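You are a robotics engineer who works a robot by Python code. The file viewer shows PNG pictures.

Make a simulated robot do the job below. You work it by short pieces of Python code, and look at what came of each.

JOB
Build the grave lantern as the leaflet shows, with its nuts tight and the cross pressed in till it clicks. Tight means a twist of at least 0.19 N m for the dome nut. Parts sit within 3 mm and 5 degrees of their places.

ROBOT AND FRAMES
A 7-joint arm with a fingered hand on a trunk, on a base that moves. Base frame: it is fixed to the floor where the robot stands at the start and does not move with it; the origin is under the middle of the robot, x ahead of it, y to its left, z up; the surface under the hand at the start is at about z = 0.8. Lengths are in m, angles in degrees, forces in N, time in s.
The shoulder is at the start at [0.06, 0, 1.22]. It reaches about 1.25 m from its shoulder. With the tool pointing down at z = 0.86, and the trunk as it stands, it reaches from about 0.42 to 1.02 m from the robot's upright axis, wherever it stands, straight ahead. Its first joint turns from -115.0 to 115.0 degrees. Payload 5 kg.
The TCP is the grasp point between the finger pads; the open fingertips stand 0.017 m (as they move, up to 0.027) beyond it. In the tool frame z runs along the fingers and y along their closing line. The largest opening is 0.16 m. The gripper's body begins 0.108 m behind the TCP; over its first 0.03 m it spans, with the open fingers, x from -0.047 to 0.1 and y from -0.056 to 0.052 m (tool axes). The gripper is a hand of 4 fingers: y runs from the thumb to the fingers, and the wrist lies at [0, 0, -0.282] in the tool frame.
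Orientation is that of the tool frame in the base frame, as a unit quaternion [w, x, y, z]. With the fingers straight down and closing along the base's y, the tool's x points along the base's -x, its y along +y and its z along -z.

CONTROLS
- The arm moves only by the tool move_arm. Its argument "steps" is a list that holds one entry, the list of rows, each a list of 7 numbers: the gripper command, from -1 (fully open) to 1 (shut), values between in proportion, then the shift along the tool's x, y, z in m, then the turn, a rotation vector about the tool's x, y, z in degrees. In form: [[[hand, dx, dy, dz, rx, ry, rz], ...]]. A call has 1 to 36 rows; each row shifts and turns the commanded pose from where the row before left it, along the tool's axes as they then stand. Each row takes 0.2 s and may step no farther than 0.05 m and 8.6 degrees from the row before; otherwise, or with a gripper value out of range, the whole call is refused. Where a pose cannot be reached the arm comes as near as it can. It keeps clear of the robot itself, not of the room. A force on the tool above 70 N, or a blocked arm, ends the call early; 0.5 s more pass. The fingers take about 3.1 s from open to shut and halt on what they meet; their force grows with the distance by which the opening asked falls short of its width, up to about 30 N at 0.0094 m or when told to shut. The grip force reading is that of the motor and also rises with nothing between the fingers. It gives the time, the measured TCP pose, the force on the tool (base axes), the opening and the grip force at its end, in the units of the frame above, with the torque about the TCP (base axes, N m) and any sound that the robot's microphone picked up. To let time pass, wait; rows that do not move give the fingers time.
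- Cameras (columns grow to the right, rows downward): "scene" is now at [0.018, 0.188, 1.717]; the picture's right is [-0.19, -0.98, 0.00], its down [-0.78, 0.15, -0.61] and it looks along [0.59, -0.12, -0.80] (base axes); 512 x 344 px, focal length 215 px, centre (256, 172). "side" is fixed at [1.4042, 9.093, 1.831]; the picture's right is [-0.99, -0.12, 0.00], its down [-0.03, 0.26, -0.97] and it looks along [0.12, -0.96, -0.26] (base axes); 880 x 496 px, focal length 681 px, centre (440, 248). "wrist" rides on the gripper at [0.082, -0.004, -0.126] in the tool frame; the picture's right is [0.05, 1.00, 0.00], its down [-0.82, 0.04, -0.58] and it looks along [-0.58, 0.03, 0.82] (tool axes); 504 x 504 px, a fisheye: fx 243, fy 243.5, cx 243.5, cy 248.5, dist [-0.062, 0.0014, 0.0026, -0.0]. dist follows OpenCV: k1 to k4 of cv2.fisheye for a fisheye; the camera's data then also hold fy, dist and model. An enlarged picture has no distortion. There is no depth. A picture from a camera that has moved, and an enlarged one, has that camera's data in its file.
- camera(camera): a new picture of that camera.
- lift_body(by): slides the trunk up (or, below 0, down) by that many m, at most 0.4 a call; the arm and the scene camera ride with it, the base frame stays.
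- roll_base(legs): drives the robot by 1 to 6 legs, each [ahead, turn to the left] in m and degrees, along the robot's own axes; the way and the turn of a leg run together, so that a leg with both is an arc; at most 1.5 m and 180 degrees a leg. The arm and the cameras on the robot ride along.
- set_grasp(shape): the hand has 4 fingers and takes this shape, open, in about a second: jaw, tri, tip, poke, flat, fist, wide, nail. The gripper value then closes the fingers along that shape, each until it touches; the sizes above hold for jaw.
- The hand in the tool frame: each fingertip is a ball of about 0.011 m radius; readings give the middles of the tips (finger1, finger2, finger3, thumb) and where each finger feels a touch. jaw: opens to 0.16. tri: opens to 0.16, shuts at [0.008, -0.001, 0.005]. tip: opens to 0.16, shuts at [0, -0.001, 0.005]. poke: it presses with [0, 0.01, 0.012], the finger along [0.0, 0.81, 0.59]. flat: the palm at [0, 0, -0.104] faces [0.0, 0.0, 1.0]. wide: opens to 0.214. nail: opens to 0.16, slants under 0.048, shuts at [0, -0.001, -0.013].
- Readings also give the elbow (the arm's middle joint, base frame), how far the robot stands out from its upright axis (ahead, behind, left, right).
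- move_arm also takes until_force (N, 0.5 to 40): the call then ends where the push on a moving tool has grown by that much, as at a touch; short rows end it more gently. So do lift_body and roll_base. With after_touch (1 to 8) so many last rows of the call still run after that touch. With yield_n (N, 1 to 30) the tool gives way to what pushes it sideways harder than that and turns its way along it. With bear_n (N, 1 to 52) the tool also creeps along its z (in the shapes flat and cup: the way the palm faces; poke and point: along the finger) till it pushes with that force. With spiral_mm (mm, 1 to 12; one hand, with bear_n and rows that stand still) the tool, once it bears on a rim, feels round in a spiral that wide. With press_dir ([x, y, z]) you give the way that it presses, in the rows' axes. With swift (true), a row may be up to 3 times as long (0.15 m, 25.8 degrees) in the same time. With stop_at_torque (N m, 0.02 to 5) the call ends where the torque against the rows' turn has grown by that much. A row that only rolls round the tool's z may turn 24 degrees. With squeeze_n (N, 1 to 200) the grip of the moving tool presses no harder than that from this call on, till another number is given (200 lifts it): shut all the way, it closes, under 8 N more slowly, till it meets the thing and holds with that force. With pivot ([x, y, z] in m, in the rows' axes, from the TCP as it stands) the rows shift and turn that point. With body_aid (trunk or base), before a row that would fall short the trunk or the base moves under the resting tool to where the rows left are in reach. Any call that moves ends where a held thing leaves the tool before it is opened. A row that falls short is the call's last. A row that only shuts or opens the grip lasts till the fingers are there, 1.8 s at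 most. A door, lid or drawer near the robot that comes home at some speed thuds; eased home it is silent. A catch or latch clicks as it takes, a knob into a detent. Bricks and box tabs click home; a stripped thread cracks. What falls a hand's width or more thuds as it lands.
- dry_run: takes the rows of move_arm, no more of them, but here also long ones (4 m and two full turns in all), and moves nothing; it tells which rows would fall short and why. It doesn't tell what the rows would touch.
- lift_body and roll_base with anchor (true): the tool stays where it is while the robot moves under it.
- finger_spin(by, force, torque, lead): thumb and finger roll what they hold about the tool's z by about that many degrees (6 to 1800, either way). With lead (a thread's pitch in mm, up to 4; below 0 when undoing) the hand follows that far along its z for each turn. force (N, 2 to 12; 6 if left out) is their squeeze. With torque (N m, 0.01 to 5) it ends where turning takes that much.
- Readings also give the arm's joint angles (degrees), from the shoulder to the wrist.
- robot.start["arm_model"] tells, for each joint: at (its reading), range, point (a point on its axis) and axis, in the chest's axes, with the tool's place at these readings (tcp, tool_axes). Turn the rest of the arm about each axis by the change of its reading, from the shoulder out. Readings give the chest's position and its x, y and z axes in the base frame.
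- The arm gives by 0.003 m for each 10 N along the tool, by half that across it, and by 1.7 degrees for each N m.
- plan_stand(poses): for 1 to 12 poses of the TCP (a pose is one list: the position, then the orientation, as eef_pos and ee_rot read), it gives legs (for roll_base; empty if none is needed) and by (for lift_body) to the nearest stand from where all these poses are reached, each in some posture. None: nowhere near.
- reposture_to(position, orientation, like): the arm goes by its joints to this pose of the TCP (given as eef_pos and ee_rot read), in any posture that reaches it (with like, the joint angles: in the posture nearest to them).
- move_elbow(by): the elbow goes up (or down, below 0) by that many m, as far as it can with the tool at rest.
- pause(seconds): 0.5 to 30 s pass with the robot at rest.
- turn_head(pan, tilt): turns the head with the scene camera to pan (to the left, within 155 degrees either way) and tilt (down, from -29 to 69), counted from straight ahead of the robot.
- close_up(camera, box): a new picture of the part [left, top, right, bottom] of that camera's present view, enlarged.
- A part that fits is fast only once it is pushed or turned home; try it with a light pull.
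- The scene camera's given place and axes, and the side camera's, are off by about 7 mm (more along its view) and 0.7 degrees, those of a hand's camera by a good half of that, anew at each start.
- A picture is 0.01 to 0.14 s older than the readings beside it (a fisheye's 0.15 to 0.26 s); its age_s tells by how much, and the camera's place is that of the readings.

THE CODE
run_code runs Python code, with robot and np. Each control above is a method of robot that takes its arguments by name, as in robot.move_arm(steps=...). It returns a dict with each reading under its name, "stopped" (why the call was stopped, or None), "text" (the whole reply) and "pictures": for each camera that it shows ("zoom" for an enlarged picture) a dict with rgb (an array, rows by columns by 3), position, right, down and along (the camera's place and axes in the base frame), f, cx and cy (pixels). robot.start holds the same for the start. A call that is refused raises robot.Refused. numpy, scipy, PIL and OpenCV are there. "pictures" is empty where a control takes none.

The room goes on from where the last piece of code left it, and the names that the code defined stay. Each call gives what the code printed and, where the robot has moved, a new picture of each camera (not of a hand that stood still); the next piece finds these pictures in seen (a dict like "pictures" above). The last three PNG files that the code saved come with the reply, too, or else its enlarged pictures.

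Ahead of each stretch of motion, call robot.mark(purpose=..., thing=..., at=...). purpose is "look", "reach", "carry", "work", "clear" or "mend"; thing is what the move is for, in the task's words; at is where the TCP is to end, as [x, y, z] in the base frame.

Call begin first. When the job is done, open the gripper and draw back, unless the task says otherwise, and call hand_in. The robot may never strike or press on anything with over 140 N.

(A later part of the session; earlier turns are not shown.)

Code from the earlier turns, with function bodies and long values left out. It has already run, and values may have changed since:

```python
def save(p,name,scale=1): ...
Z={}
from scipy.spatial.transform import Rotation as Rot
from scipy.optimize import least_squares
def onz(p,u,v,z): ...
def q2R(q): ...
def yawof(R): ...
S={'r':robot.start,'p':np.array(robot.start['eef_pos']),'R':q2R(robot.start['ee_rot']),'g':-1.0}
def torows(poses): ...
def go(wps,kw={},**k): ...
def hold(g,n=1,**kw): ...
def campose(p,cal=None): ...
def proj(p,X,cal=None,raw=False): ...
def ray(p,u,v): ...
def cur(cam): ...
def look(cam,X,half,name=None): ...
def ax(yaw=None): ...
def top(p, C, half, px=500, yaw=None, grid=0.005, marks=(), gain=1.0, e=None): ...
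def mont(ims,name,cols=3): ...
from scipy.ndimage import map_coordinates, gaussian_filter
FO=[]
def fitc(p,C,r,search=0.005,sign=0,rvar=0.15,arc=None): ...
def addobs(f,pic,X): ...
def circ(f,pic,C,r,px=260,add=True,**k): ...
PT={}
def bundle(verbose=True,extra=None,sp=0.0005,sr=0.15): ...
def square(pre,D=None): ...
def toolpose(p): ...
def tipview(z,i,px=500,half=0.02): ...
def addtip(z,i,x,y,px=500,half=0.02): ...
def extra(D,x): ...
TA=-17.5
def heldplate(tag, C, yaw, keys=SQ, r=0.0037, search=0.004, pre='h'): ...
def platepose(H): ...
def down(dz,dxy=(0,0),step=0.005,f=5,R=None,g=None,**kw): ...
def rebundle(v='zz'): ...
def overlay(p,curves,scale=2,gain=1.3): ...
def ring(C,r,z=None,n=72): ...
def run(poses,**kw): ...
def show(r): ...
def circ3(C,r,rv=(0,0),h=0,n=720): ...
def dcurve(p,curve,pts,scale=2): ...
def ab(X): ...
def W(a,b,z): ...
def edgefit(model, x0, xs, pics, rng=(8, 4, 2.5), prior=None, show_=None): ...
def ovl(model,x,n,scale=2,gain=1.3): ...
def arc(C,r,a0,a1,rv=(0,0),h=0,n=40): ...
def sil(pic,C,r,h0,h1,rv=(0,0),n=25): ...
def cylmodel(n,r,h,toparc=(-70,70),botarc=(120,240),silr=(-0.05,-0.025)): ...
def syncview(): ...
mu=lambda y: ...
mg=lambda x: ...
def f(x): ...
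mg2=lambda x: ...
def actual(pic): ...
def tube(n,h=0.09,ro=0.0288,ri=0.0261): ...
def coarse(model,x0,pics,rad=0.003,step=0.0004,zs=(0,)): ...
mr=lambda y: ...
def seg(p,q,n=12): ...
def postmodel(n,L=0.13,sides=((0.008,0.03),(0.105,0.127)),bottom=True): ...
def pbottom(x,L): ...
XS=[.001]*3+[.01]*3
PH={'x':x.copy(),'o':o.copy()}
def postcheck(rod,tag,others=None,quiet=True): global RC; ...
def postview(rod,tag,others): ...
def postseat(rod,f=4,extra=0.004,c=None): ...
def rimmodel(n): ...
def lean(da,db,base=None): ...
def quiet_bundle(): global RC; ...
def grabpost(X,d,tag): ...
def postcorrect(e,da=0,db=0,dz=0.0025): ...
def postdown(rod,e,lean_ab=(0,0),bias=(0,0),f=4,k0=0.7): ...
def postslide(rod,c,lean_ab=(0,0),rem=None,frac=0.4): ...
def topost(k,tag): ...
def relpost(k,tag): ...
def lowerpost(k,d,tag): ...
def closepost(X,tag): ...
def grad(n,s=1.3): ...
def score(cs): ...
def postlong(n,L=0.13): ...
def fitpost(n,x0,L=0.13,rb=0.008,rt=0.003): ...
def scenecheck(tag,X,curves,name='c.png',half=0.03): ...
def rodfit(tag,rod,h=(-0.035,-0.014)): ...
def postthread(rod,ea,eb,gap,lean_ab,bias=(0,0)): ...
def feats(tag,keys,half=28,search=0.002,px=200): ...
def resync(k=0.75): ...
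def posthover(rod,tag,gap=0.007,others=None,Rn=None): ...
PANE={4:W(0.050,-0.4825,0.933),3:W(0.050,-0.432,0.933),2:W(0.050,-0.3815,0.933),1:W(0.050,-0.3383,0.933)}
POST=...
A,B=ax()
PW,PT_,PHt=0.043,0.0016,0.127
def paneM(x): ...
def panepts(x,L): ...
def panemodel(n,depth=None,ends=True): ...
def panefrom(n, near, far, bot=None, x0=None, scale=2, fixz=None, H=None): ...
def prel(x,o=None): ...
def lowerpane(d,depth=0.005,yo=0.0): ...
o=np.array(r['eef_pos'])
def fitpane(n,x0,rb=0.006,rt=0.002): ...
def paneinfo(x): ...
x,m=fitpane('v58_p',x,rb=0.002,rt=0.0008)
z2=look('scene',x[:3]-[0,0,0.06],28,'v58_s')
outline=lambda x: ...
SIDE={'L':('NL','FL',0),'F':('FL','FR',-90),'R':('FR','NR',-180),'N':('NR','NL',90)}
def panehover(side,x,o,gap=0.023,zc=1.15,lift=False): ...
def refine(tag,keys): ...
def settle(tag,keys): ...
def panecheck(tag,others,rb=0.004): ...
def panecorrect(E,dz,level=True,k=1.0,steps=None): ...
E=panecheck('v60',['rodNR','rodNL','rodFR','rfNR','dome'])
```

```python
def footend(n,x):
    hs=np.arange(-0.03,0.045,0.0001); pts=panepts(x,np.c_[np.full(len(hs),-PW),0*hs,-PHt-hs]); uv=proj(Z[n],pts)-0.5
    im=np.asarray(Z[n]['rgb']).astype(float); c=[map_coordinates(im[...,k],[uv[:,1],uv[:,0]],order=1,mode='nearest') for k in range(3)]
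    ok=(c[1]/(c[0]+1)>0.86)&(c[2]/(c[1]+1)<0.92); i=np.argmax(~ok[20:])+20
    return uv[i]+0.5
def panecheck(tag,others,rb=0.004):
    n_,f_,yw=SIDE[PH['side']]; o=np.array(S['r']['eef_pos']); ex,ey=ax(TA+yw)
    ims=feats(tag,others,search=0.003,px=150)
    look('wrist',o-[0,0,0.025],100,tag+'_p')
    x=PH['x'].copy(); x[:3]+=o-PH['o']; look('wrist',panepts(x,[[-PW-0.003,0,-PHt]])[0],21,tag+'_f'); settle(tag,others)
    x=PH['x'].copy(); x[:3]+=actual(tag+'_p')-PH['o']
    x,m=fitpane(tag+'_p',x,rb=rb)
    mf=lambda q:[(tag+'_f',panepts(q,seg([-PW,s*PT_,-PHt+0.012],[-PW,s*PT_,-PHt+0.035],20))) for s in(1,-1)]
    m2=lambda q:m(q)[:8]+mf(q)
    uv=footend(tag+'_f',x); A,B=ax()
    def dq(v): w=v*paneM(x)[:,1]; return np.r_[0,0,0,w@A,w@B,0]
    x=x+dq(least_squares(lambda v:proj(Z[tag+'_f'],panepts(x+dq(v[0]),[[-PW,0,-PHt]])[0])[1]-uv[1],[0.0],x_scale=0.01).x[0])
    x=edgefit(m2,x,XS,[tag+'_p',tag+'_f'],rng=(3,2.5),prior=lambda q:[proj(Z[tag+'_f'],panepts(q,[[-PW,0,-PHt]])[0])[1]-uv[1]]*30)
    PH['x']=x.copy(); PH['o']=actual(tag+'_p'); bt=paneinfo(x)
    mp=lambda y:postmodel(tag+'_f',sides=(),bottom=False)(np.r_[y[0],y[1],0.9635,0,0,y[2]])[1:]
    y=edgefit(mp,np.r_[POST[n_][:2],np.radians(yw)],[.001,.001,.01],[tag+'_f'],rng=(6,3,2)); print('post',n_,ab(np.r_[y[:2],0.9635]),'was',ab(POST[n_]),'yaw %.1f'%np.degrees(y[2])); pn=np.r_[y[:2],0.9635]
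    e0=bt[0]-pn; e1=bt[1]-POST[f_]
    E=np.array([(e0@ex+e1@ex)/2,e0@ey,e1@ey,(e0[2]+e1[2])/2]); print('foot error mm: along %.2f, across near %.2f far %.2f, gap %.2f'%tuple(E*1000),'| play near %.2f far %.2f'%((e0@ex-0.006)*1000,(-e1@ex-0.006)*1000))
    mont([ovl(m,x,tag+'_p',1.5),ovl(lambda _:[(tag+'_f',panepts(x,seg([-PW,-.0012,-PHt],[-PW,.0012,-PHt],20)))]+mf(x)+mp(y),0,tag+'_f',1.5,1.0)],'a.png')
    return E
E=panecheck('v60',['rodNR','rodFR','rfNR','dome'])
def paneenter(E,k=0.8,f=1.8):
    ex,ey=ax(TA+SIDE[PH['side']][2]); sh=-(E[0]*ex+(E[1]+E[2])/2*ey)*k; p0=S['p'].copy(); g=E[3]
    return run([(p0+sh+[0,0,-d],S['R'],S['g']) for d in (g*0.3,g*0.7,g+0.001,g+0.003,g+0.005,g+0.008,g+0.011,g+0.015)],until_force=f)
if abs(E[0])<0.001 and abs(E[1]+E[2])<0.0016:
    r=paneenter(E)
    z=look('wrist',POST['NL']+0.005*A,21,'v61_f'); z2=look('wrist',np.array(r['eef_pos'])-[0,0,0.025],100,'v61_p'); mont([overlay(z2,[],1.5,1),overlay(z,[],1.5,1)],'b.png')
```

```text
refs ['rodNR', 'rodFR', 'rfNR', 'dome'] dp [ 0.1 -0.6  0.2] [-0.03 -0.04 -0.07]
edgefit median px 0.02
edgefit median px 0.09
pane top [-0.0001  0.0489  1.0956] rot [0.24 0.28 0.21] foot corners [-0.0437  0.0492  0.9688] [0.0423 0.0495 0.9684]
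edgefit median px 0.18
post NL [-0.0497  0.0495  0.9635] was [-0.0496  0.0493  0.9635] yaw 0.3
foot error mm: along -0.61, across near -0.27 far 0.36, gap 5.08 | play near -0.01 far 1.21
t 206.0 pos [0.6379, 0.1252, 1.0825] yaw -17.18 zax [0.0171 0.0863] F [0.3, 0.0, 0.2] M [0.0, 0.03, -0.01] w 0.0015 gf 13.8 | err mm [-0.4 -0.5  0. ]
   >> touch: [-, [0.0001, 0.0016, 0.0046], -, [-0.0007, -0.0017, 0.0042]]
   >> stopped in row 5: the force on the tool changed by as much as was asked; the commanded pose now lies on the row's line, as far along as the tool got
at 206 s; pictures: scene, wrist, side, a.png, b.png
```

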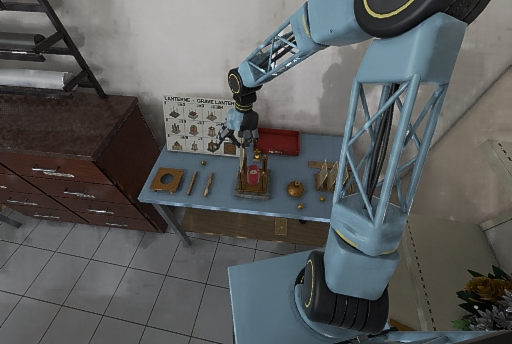

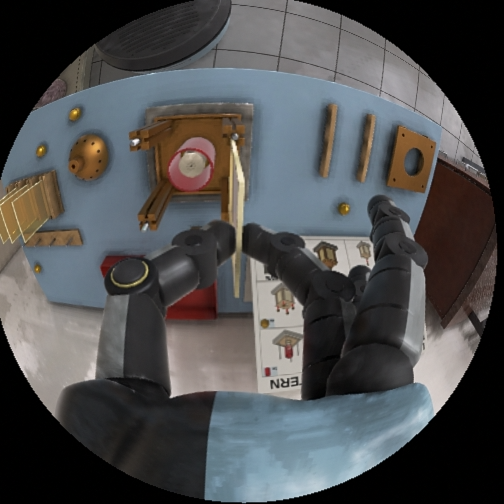

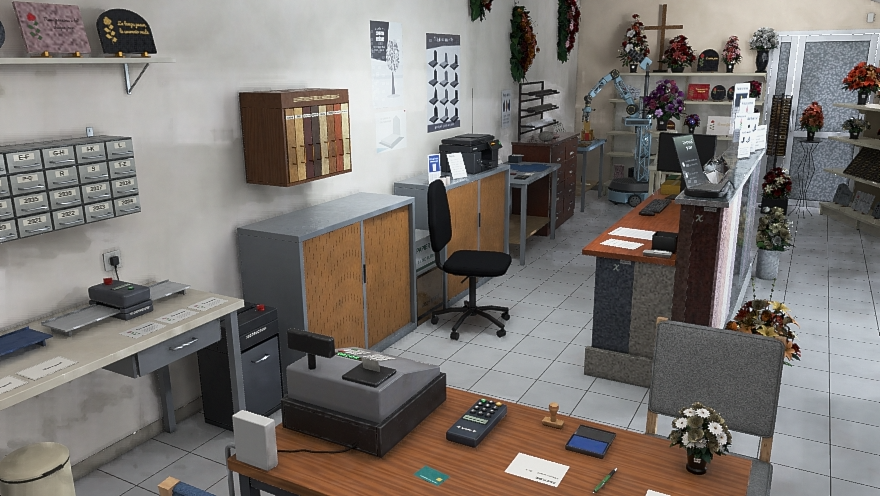

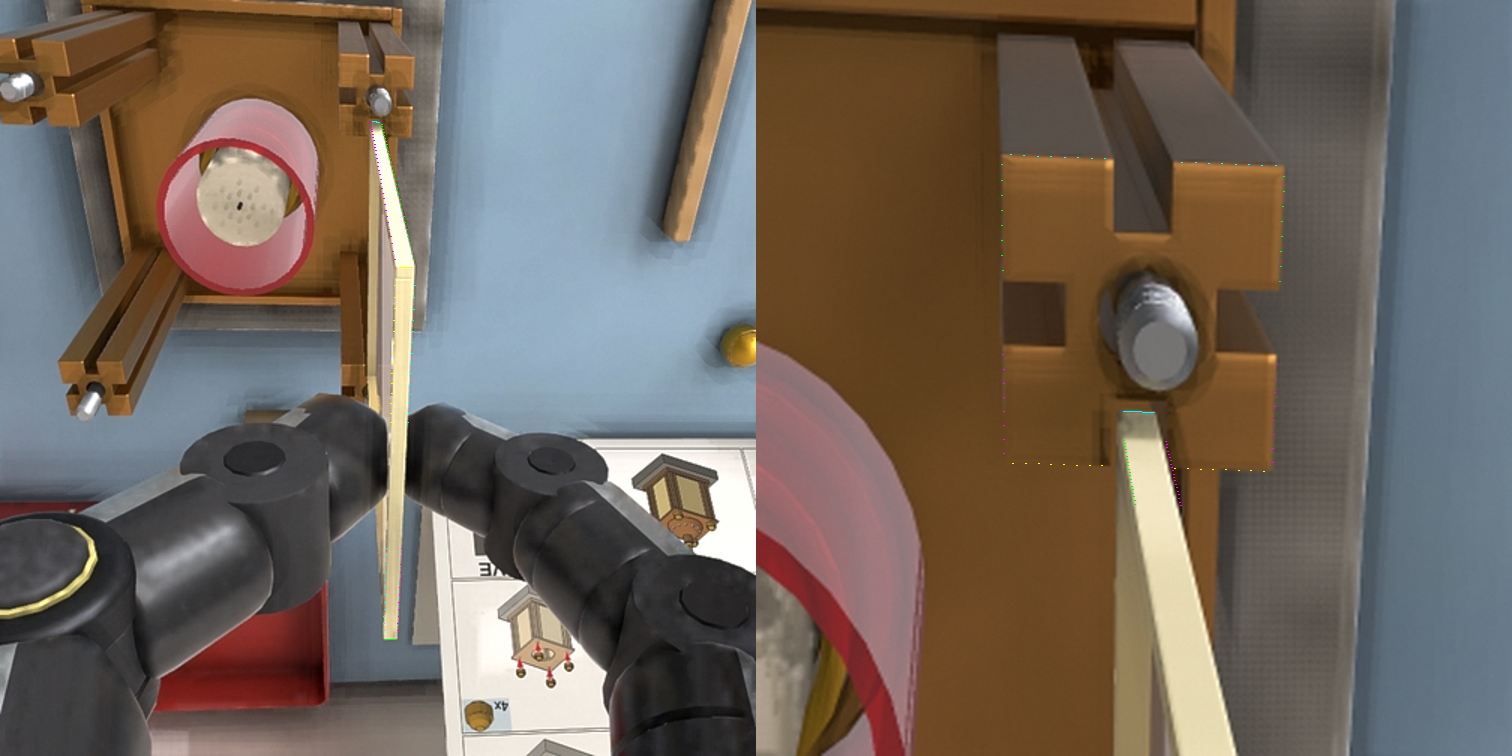

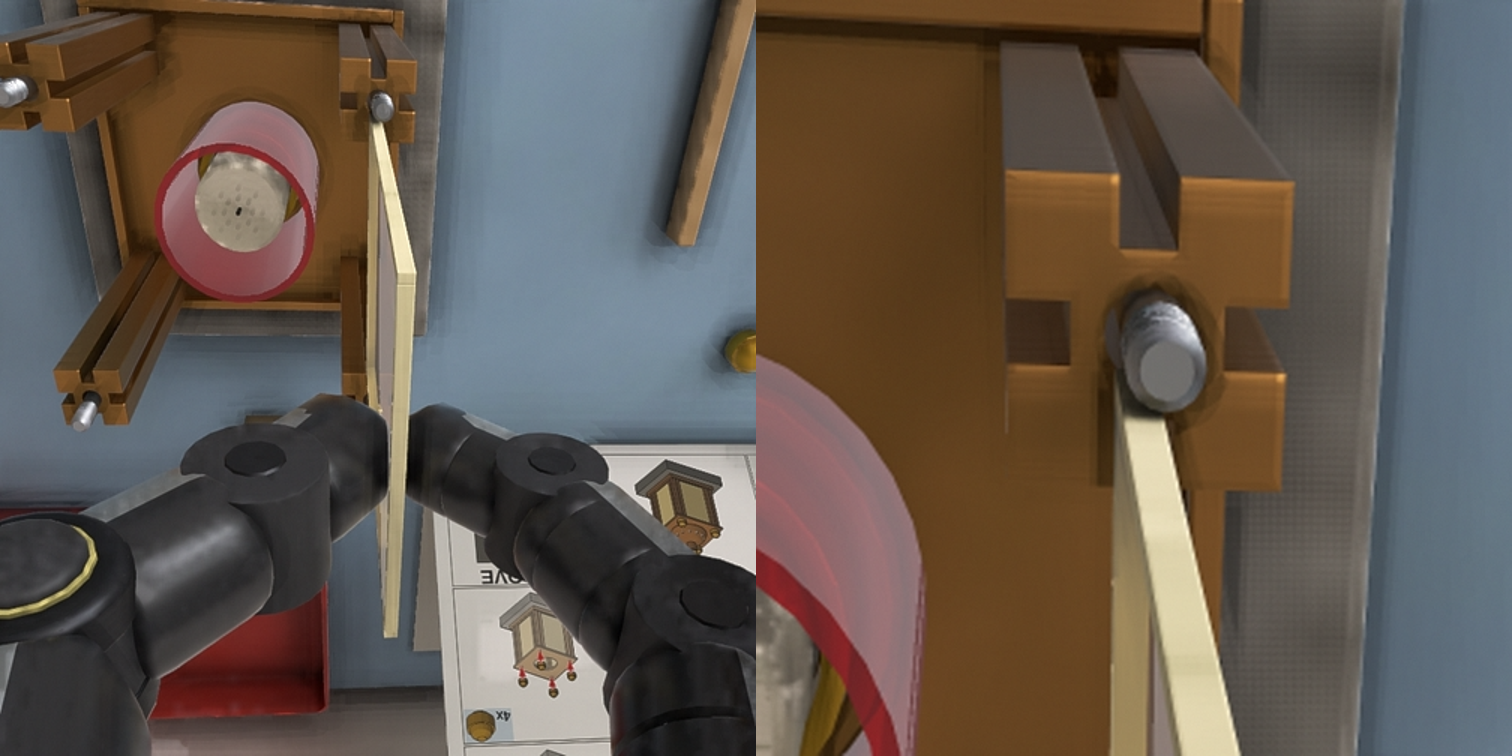

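```python
PH['x'][4]+=np.radians(1.6)
def panequick(tag,others,fixfoot=None):
    o=np.array(S['r']['eef_pos']); feats(tag,others,search=0.003,px=150); look('wrist',o-[0,0,0.025],100,tag+'_p'); settle(tag,others)
    x=PH['x'].copy(); x[:3]+=actual(tag+'_p')-PH['o']; return x
x=panequick('v61',['rodNR','rodFR','rfNR','dome'])
z=look('wrist',POST['FL'],21,'v61_g'); zz=look('wrist',POST['NL']+0.005*A,21,'v61_f')
for q in(z,zz): q['dp'],q['dr']=Z['v61_p']['dp'],Z['v61_p']['dr']
m=panemodel('v61_p'); m2=lambda q:m(q)[:8]
x=edgefit(m2,x,XS,['v61_p'],rng=(4,2.5),prior=lambda q:[(q[4]-np.radians(1.8))*300]*5); paneinfo(x)
z2=look('scene',POST['NL']+0.05*A,28,'v61_s'); syncview(); c=proj(z2,POST['NL']+0.05*A)*4
fo=[seg(*panepts(x,[a,b]),30) for s in(1,-1) for a,b in(([-PW,s*PT_,-PHt],[PW,s*PT_,-PHt]),([PW,s*PT_,-PHt],[PW,s*PT_,-0.1]))]
gr=[c_ for q,c_ in postmodel('x',sides=(),bottom=False)(np.r_[POST['FL'],0,0,0])]
mont([overlay(z,fo+gr,1.7,1.1),overlay(z2,[],4).crop((c[0]-350,c[1]-430,c[0]+350,c[1]+420))],'a.png')
```

```text
refs ['rodNR', 'rodFR', 'rfNR', 'dome'] dp [-0.  -0.1 -1.3] [ 0.02  0.03 -0.06]
edgefit median px 0.19
pane top [0.0002 0.0489 1.0893] rot [-0.03  1.78  0.18] foot corners [-0.0468  0.0487  0.9637] [0.0392 0.049  0.961 ]
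at 206 s; pictures: a.png
```

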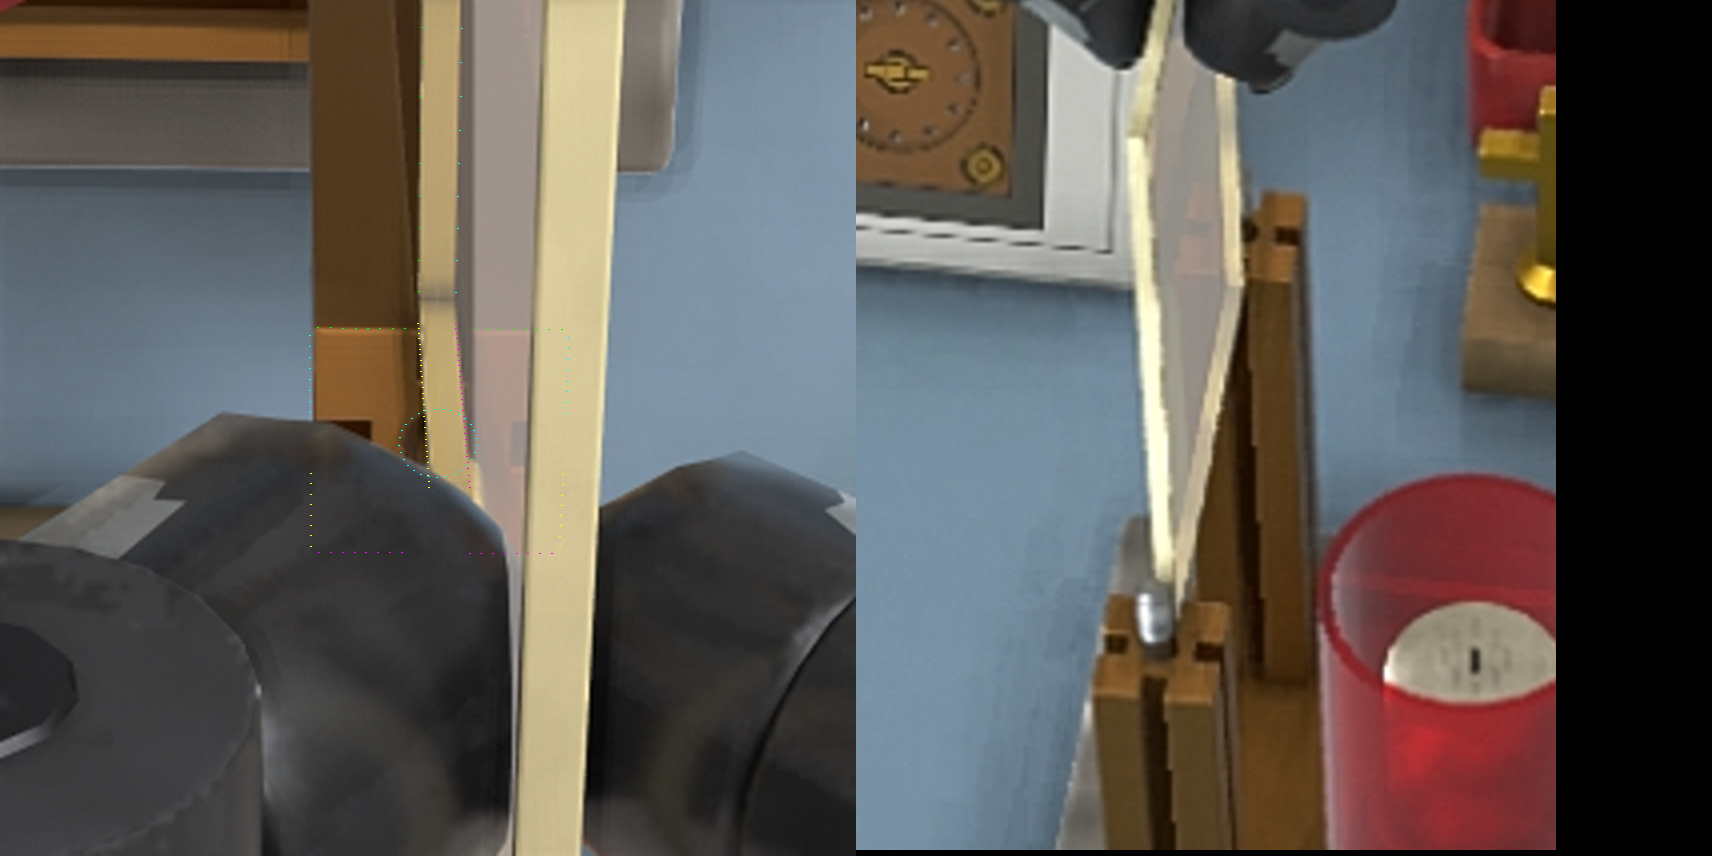

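```python
PH['x']=x.copy(); PH['o']=actual('v61_p')
def panemove(rot_deg,corner,shift,n=3,kw={}):
    # turn the hand about the pane's normal through a foot corner (0 near, 1 far) and shift that corner
    ex,ey=ax(TA+SIDE[PH['side']][2]); c=panepts(PH['x'],[[PW*(2*corner-1),0,-PHt]])[0]; v=PH['o']-c; p0=S['p'].copy(); R0_=S['R']; ps=[]
    for i in range(n):
        s=(i+1)/n; dR=Rot.from_rotvec(np.radians(rot_deg*min(1,1.5*s))*ey); ps.append((p0+dR.apply(v)-v+np.array(shift)*s,dR*R0_,S['g']))
    return ps
r=run(panemove(1.2,1,0.0052*A+0.0006*B+[0,0,0.0006]))
PH['x'][4]+=np.radians(1.2)
E=panecheck('v62',['rodNR','rodFR','rfNR','dome'])
```

```text
t 207.0 pos [0.6454, 0.1225, 1.0833] yaw -17.34 zax [-0.0026  0.0893] F [-0.8, 0.7, -0.8] M [0.03, 0.0, 0.0] w 0.0015 gf 14.3 | err mm [-0.5 -1.5 -0.6]
   >> touch: [-, [-0.0005, 0.0001, 0.0049], -, [0.0004, -0.0022, 0.0043]]
refs ['rodNR', 'rodFR', 'rfNR', 'dome'] dp [-0.2 -0.8 -0.1] [-0.05  0.09  0.05]
edgefit median px 0.20
edgefit median px 0.15
pane top [0.0078 0.0489 1.0908] rot [-0.2   2.79  0.17] foot corners [-0.0413  0.0484  0.966 ] [0.0446 0.0486 0.9618]
edgefit median px 0.22
post NL [-0.0498  0.0495  0.9635] was [-0.0496  0.0493  0.9635] yaw 0.3
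foot error mm: along 1.79, across near -1.14 far -0.57, gap 0.43 | play near 2.47 far -1.11
at 207 s; pictures: scene, wrist, side, a.png
```

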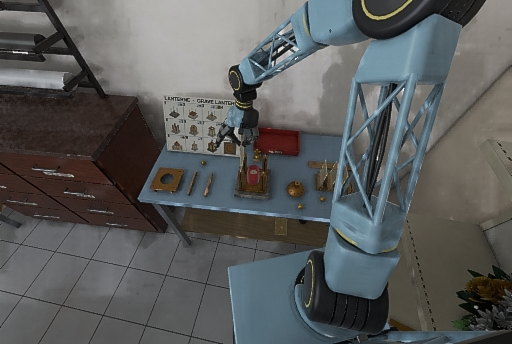

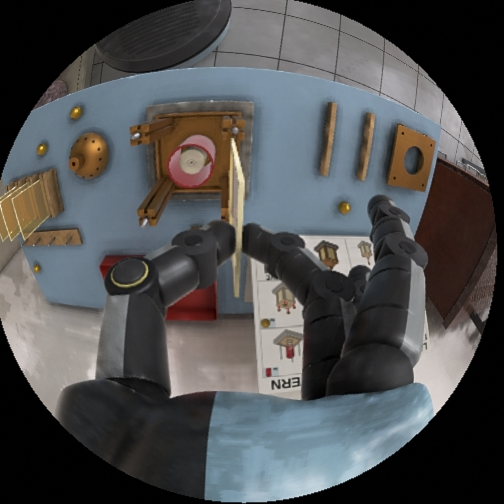

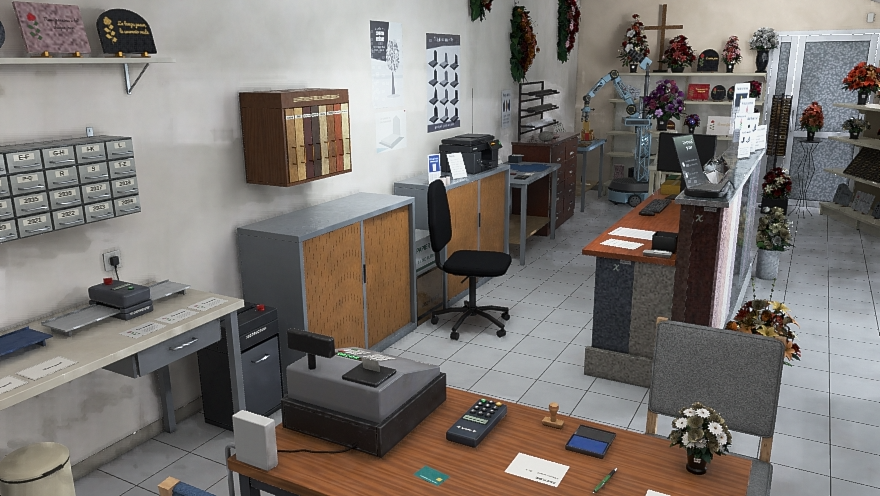

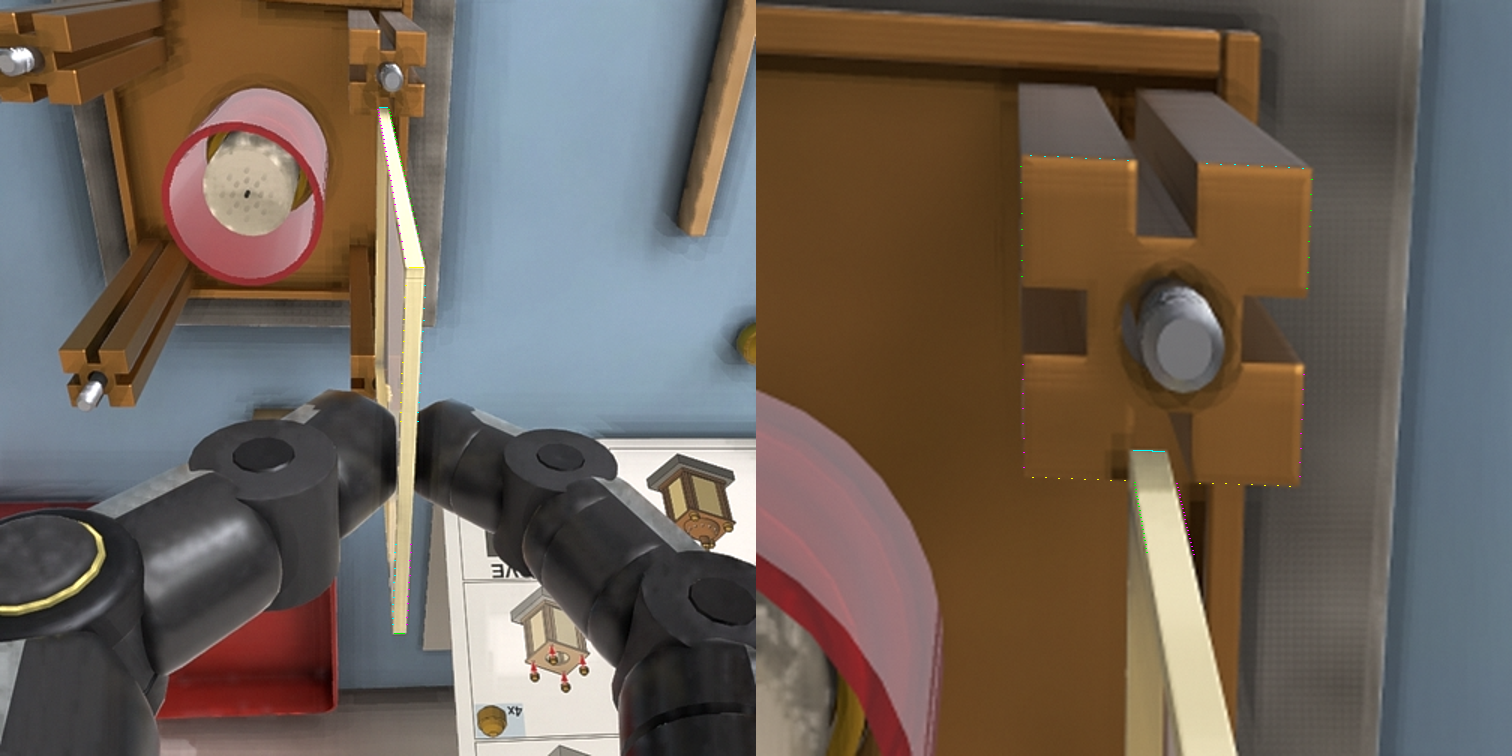

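```python
p0=S['p'].copy(); sh=0.0014*B-0.0004*A
r=run([(p0+sh+[0,0,-d],S['R'],S['g']) for d in (0,0.001,0.003,0.005,0.007,0.009,0.011)],until_force=1.8)
z=look('wrist',POST['NL']+0.005*A,21,'v63_f'); z2=look('wrist',np.array(r['eef_pos'])-[0,0,0.025],100,'v63_p'); mont([overlay(z2,[],1.5,1),overlay(z,[],1.5,1)],'b.png')
```

```text
t 208.8 pos [0.6474, 0.125, 1.0729] yaw -17.33 zax [-0.0006  0.089 ] F [0.0, 0.5, -0.3] M [-0.02, 0.04, 0.04] w 0.0015 gf 14.1 | err mm [ 1.5 -0.4  0. ]
   >> touch: [-, [0.0001, 0.0013, 0.0052], -, [-0.0003, -0.0017, 0.0037]]
at 209 s; pictures: scene, wrist, side, b.png
```

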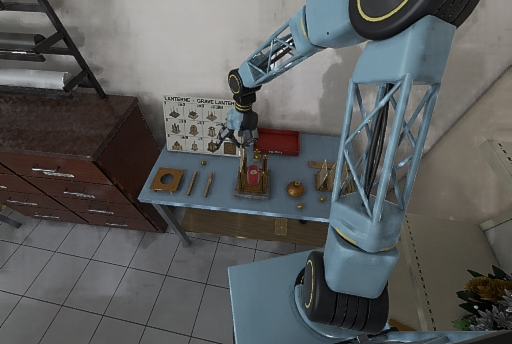

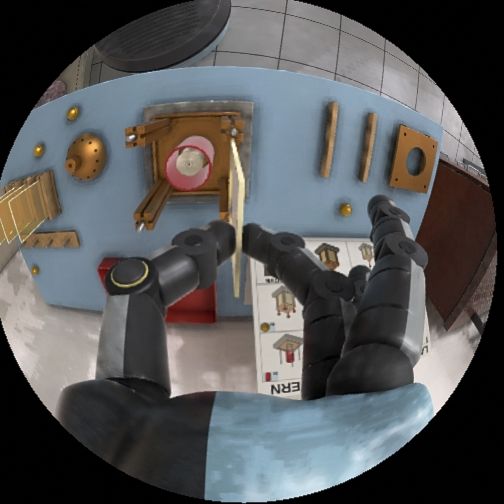

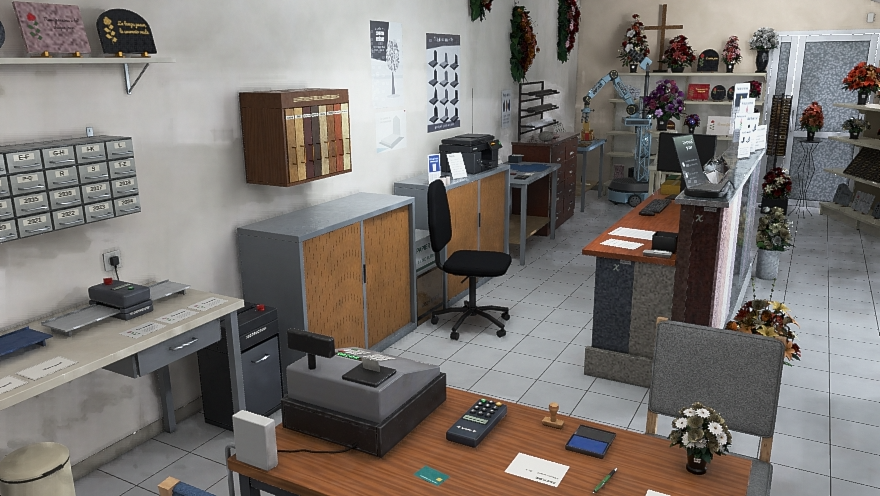

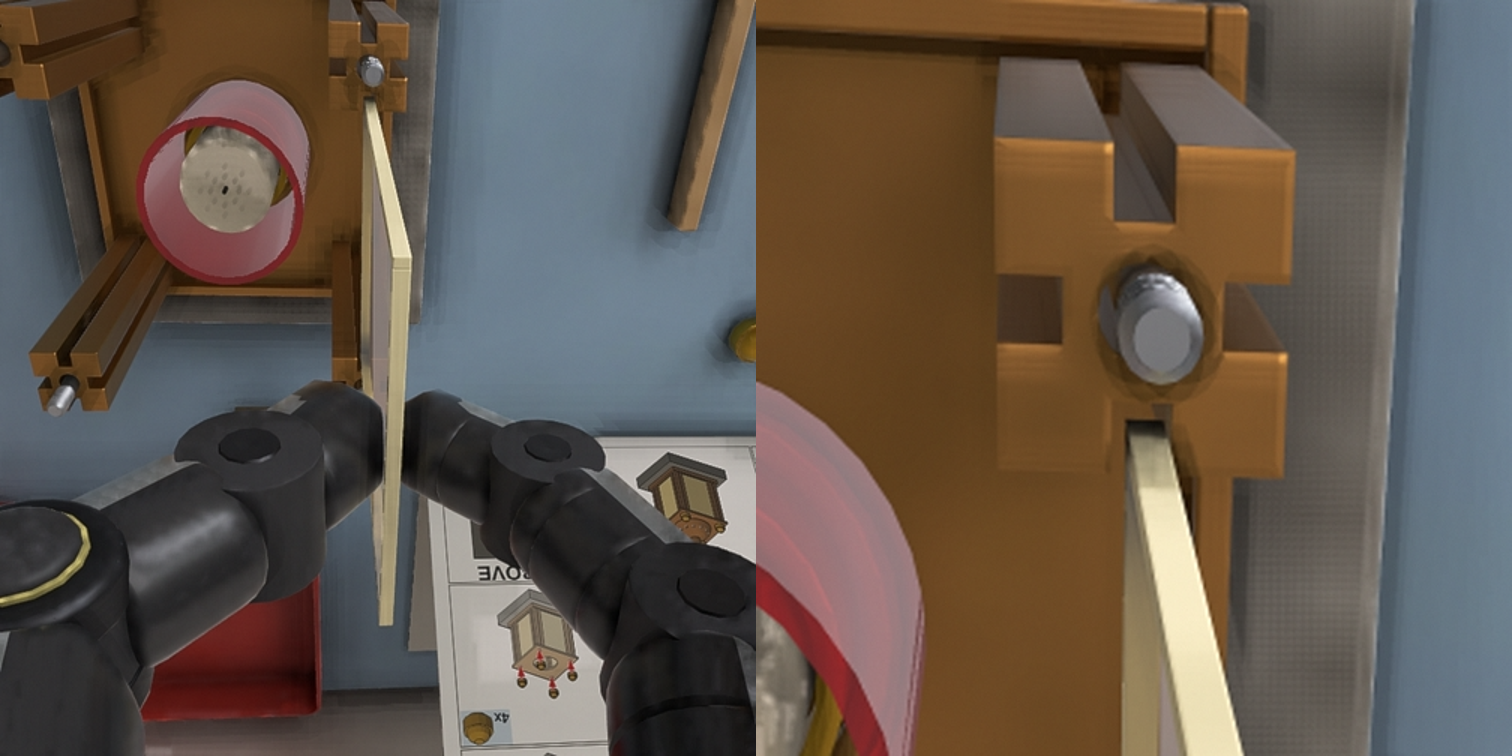

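```python
def paneslide(dtop,pitch_deg,rem,f=3.5):
    ex,ey=ax(TA+SIDE[PH['side']][2]); p0=S['p'].copy(); R0_=S['R']
    ds=list(np.arange(0.005,rem-0.006,0.005))+[rem-0.005,rem-0.003,rem-0.001,rem+0.001,rem+0.003,rem+0.005]; ps=[]
    for d in ds:
        s=min(1,d/0.025); ps.append((p0+np.array(dtop)*s+[0,0,-d],Rot.from_rotvec(np.radians(-pitch_deg*s)*ey)*R0_,S['g']))
    return run(ps,until_force=f)
r=paneslide(-0.0076*A-0.0005*B,2.8,0.119)
o=np.array(r['eef_pos'])
z2=look('wrist',o-[0,0,0.015],100,'v64_p'); mont([overlay(z2,[],1.8,1)],'b.png')
```

```text
t 214.9 pos [0.6399, 0.1255, 0.953] yaw -17.11 zax [0.0418 0.0765] F [0.5, -0.4, 0.0] M [0.0, -0.02, -0.02] w 0.001 gf 14.2 | err mm [ 1.4 -1.7  0. ]
   >> touch: [-, [-0.0001, 0.001, 0.005], -, [-0.0002, -0.0025, 0.0041]]
   >> stopped in row 28: the force on the tool changed by as much as was asked; the commanded pose now lies on the row's line, as far along as the tool got
at 215 s; pictures: scene, wrist, side, b.png
```

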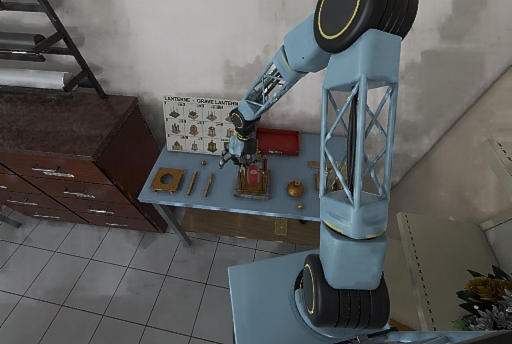

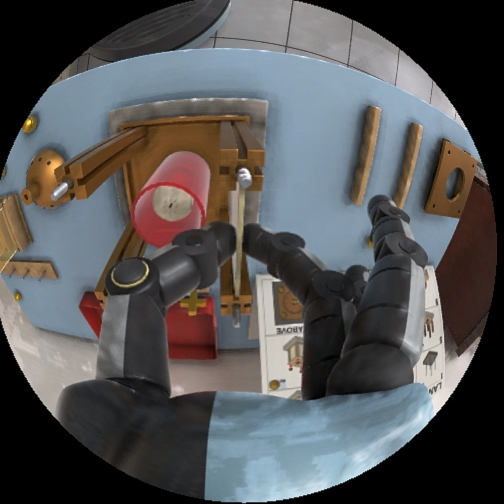

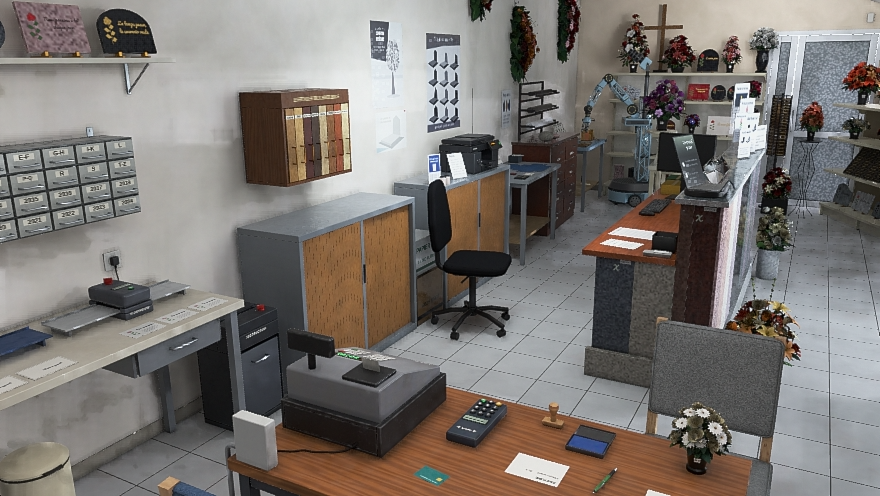

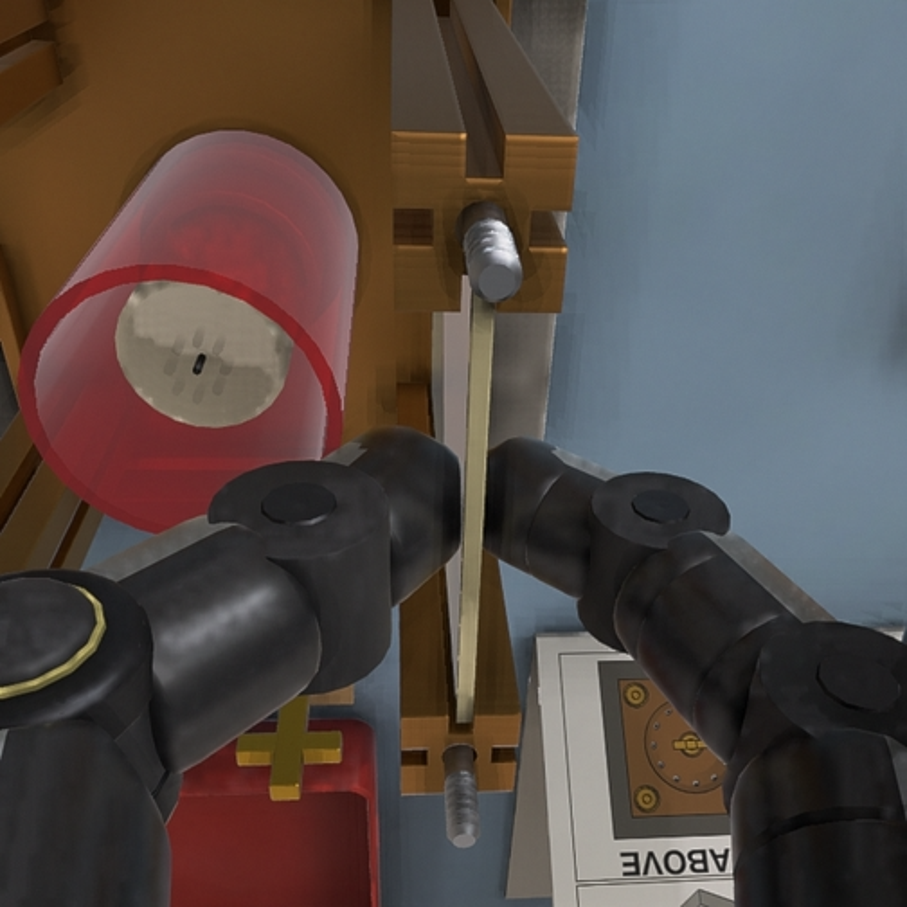

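```python
import inspect
w=robot.camera(camera='wrist')['pictures']['wrist']; s=robot.camera(camera='scene')['pictures']['scene']
save(w,'a.png',2); save(s,'b.png',2.5)
z=look('scene',PANE[2]-[0,0,0.04],30,'v65_s'); syncview()
cs=[]
for k in(1,2,3):
    cs.append(seg(PANE[k]-0.043*ax()[0],PANE[k]+0.043*ax()[0],30))
overlay(z,cs,2).save('c.png')
print(S['r']['text'])
```

```text
time_s: 214.9
eef_pos: [0.6399, 0.1255, 0.953]
ee_rot: [0.015, 0.149, 0.988, 0.041]
contact_force: [0.5, -0.4, 0.0]
moment: [0.0, -0.02, -0.02]
width: 0.001
gripper_force: 14.2
shape: tip
fingertips: [[0.0298, 0.0964, 0.0046], [-0.0004, 0.008, 0.0058], [-0.03, 0.0955, 0.0038], [0.0001, -0.0118, 0.0029]]
touch: [-, [-0.0001, 0.001, 0.005], -, [-0.0002, -0.0025, 0.0041]]
joint angles: [12.8, 36.8, 28.7, 116.9, -27.2, 29.1, -38.6]
elbow: [0.3863, -0.0524, 1.5943]
joints allow a turn about the tool's z of: [290.0, -170.0]
trunk travel left (down, up): [-0.575, 0.415]
robot x, y, heading: [-0.0034, 0.0003, 0.2]
stands out: [0.711, 0.31, 0.35, 0.35]
chest position: [-0.0003, -0.0001, 1.2183]
chest axes: [[1.0, 0.0, -0.0001], [0.0, 1.0, 0.0], [0.0001, 0.0, 1.0]]
head pan, tilt: [-11.1, 52.7]
stopped in row 28: the force on the tool changed by as much as was asked; the commanded pose now lies on the row's line, as far along as the tool got
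at 215 s; pictures: a.png, b.png, c.png
```

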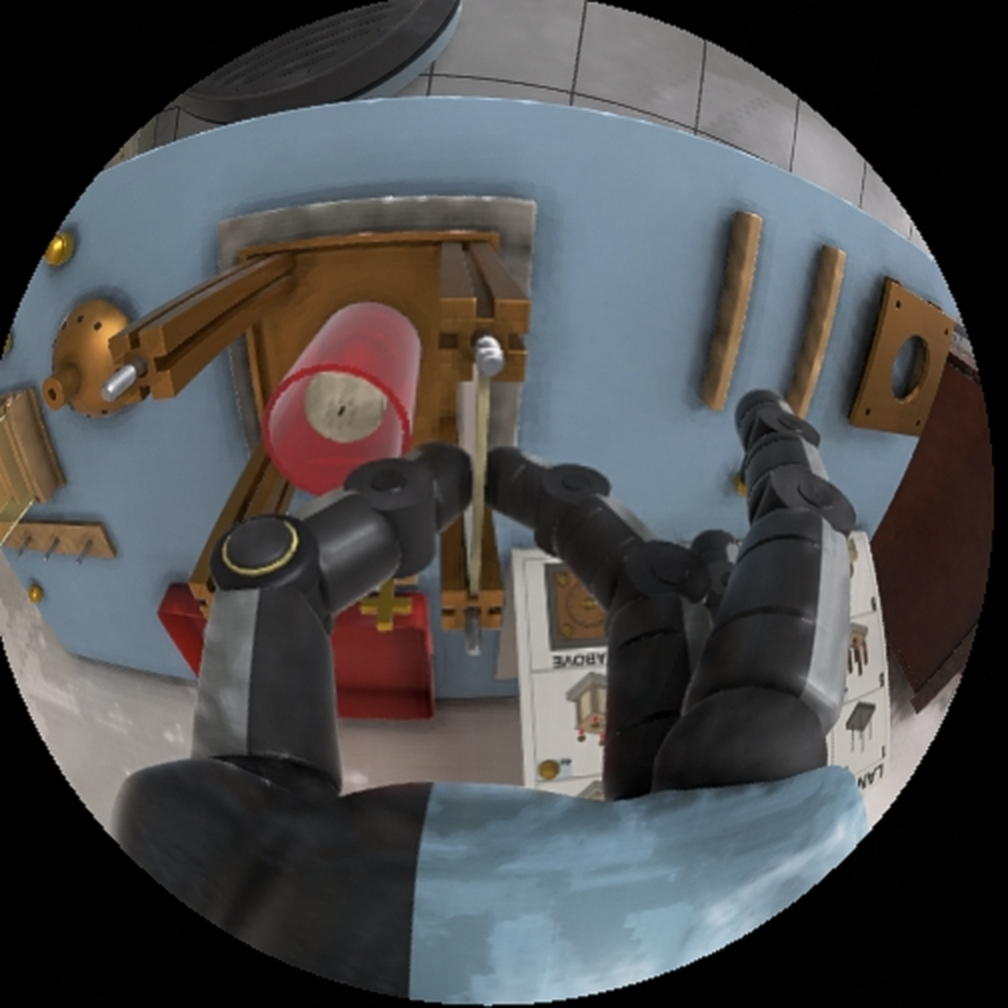

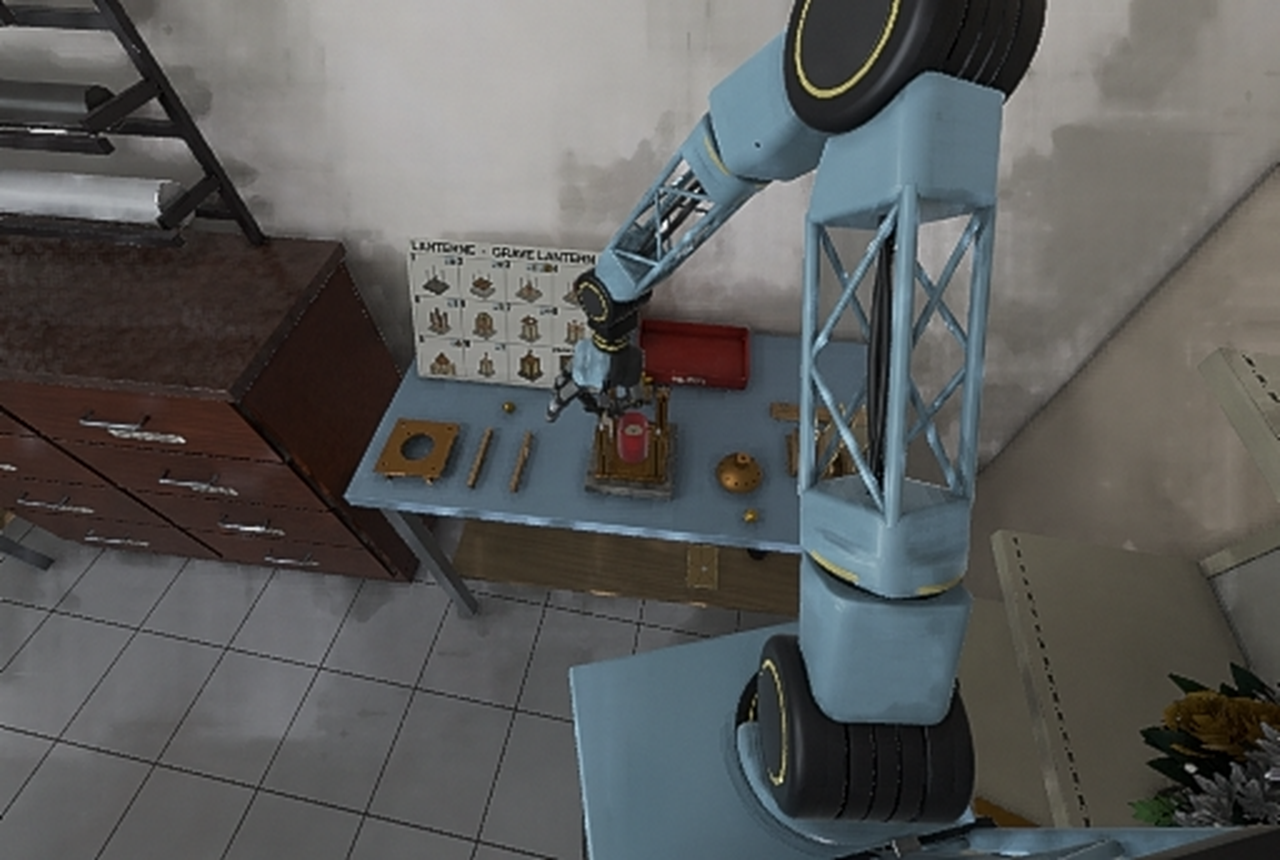

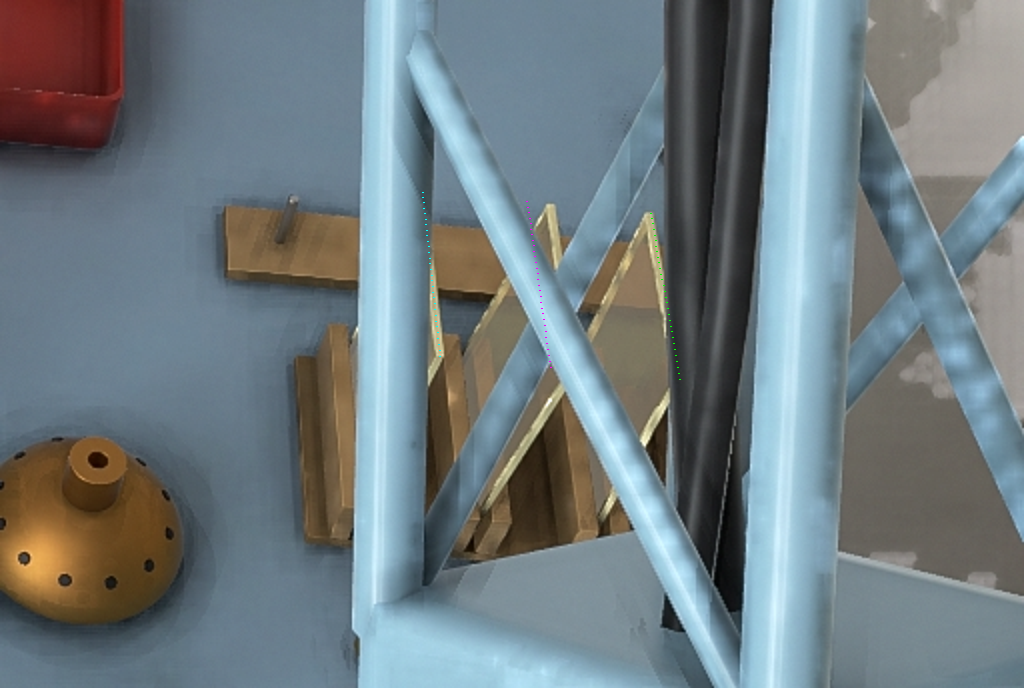

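```python
z=look('wrist',np.array(S['r']['eef_pos'])-0.03*ax()[1]+[0,0,0.03],90,'v65_t')
Rr=q2R(S['r']['ee_rot']); o=np.array(S['r']['eef_pos'])
cs=[]
for y in np.arange(-0.07,0.0101,0.01): cs.append(o+Rr.apply(seg([0,y,-0.07],[0,y,0.02],60)))
for zz in np.arange(-0.07,0.0201,0.01): cs.append(o+Rr.apply(seg([0,-0.07,zz],[0,0.01,zz],60)))
overlay(z,cs,2,gain=1.8).save('a.png')
s0=robot.start['pictures']['scene']; save(s0,'b.png',2.5)
z2=look('scene',onz(Z['v65_s'],*proj(Z['v65_s'],[0.6,-0.05,0.3]),0.3),40,'v65_u'); 
z2=robot.close_up(camera='scene',box=[250,205,320,252])['pictures']['zoom']; save(z2,'c.png',1.5)
```

```text
at 215 s; pictures: a.png, b.png, c.png
```

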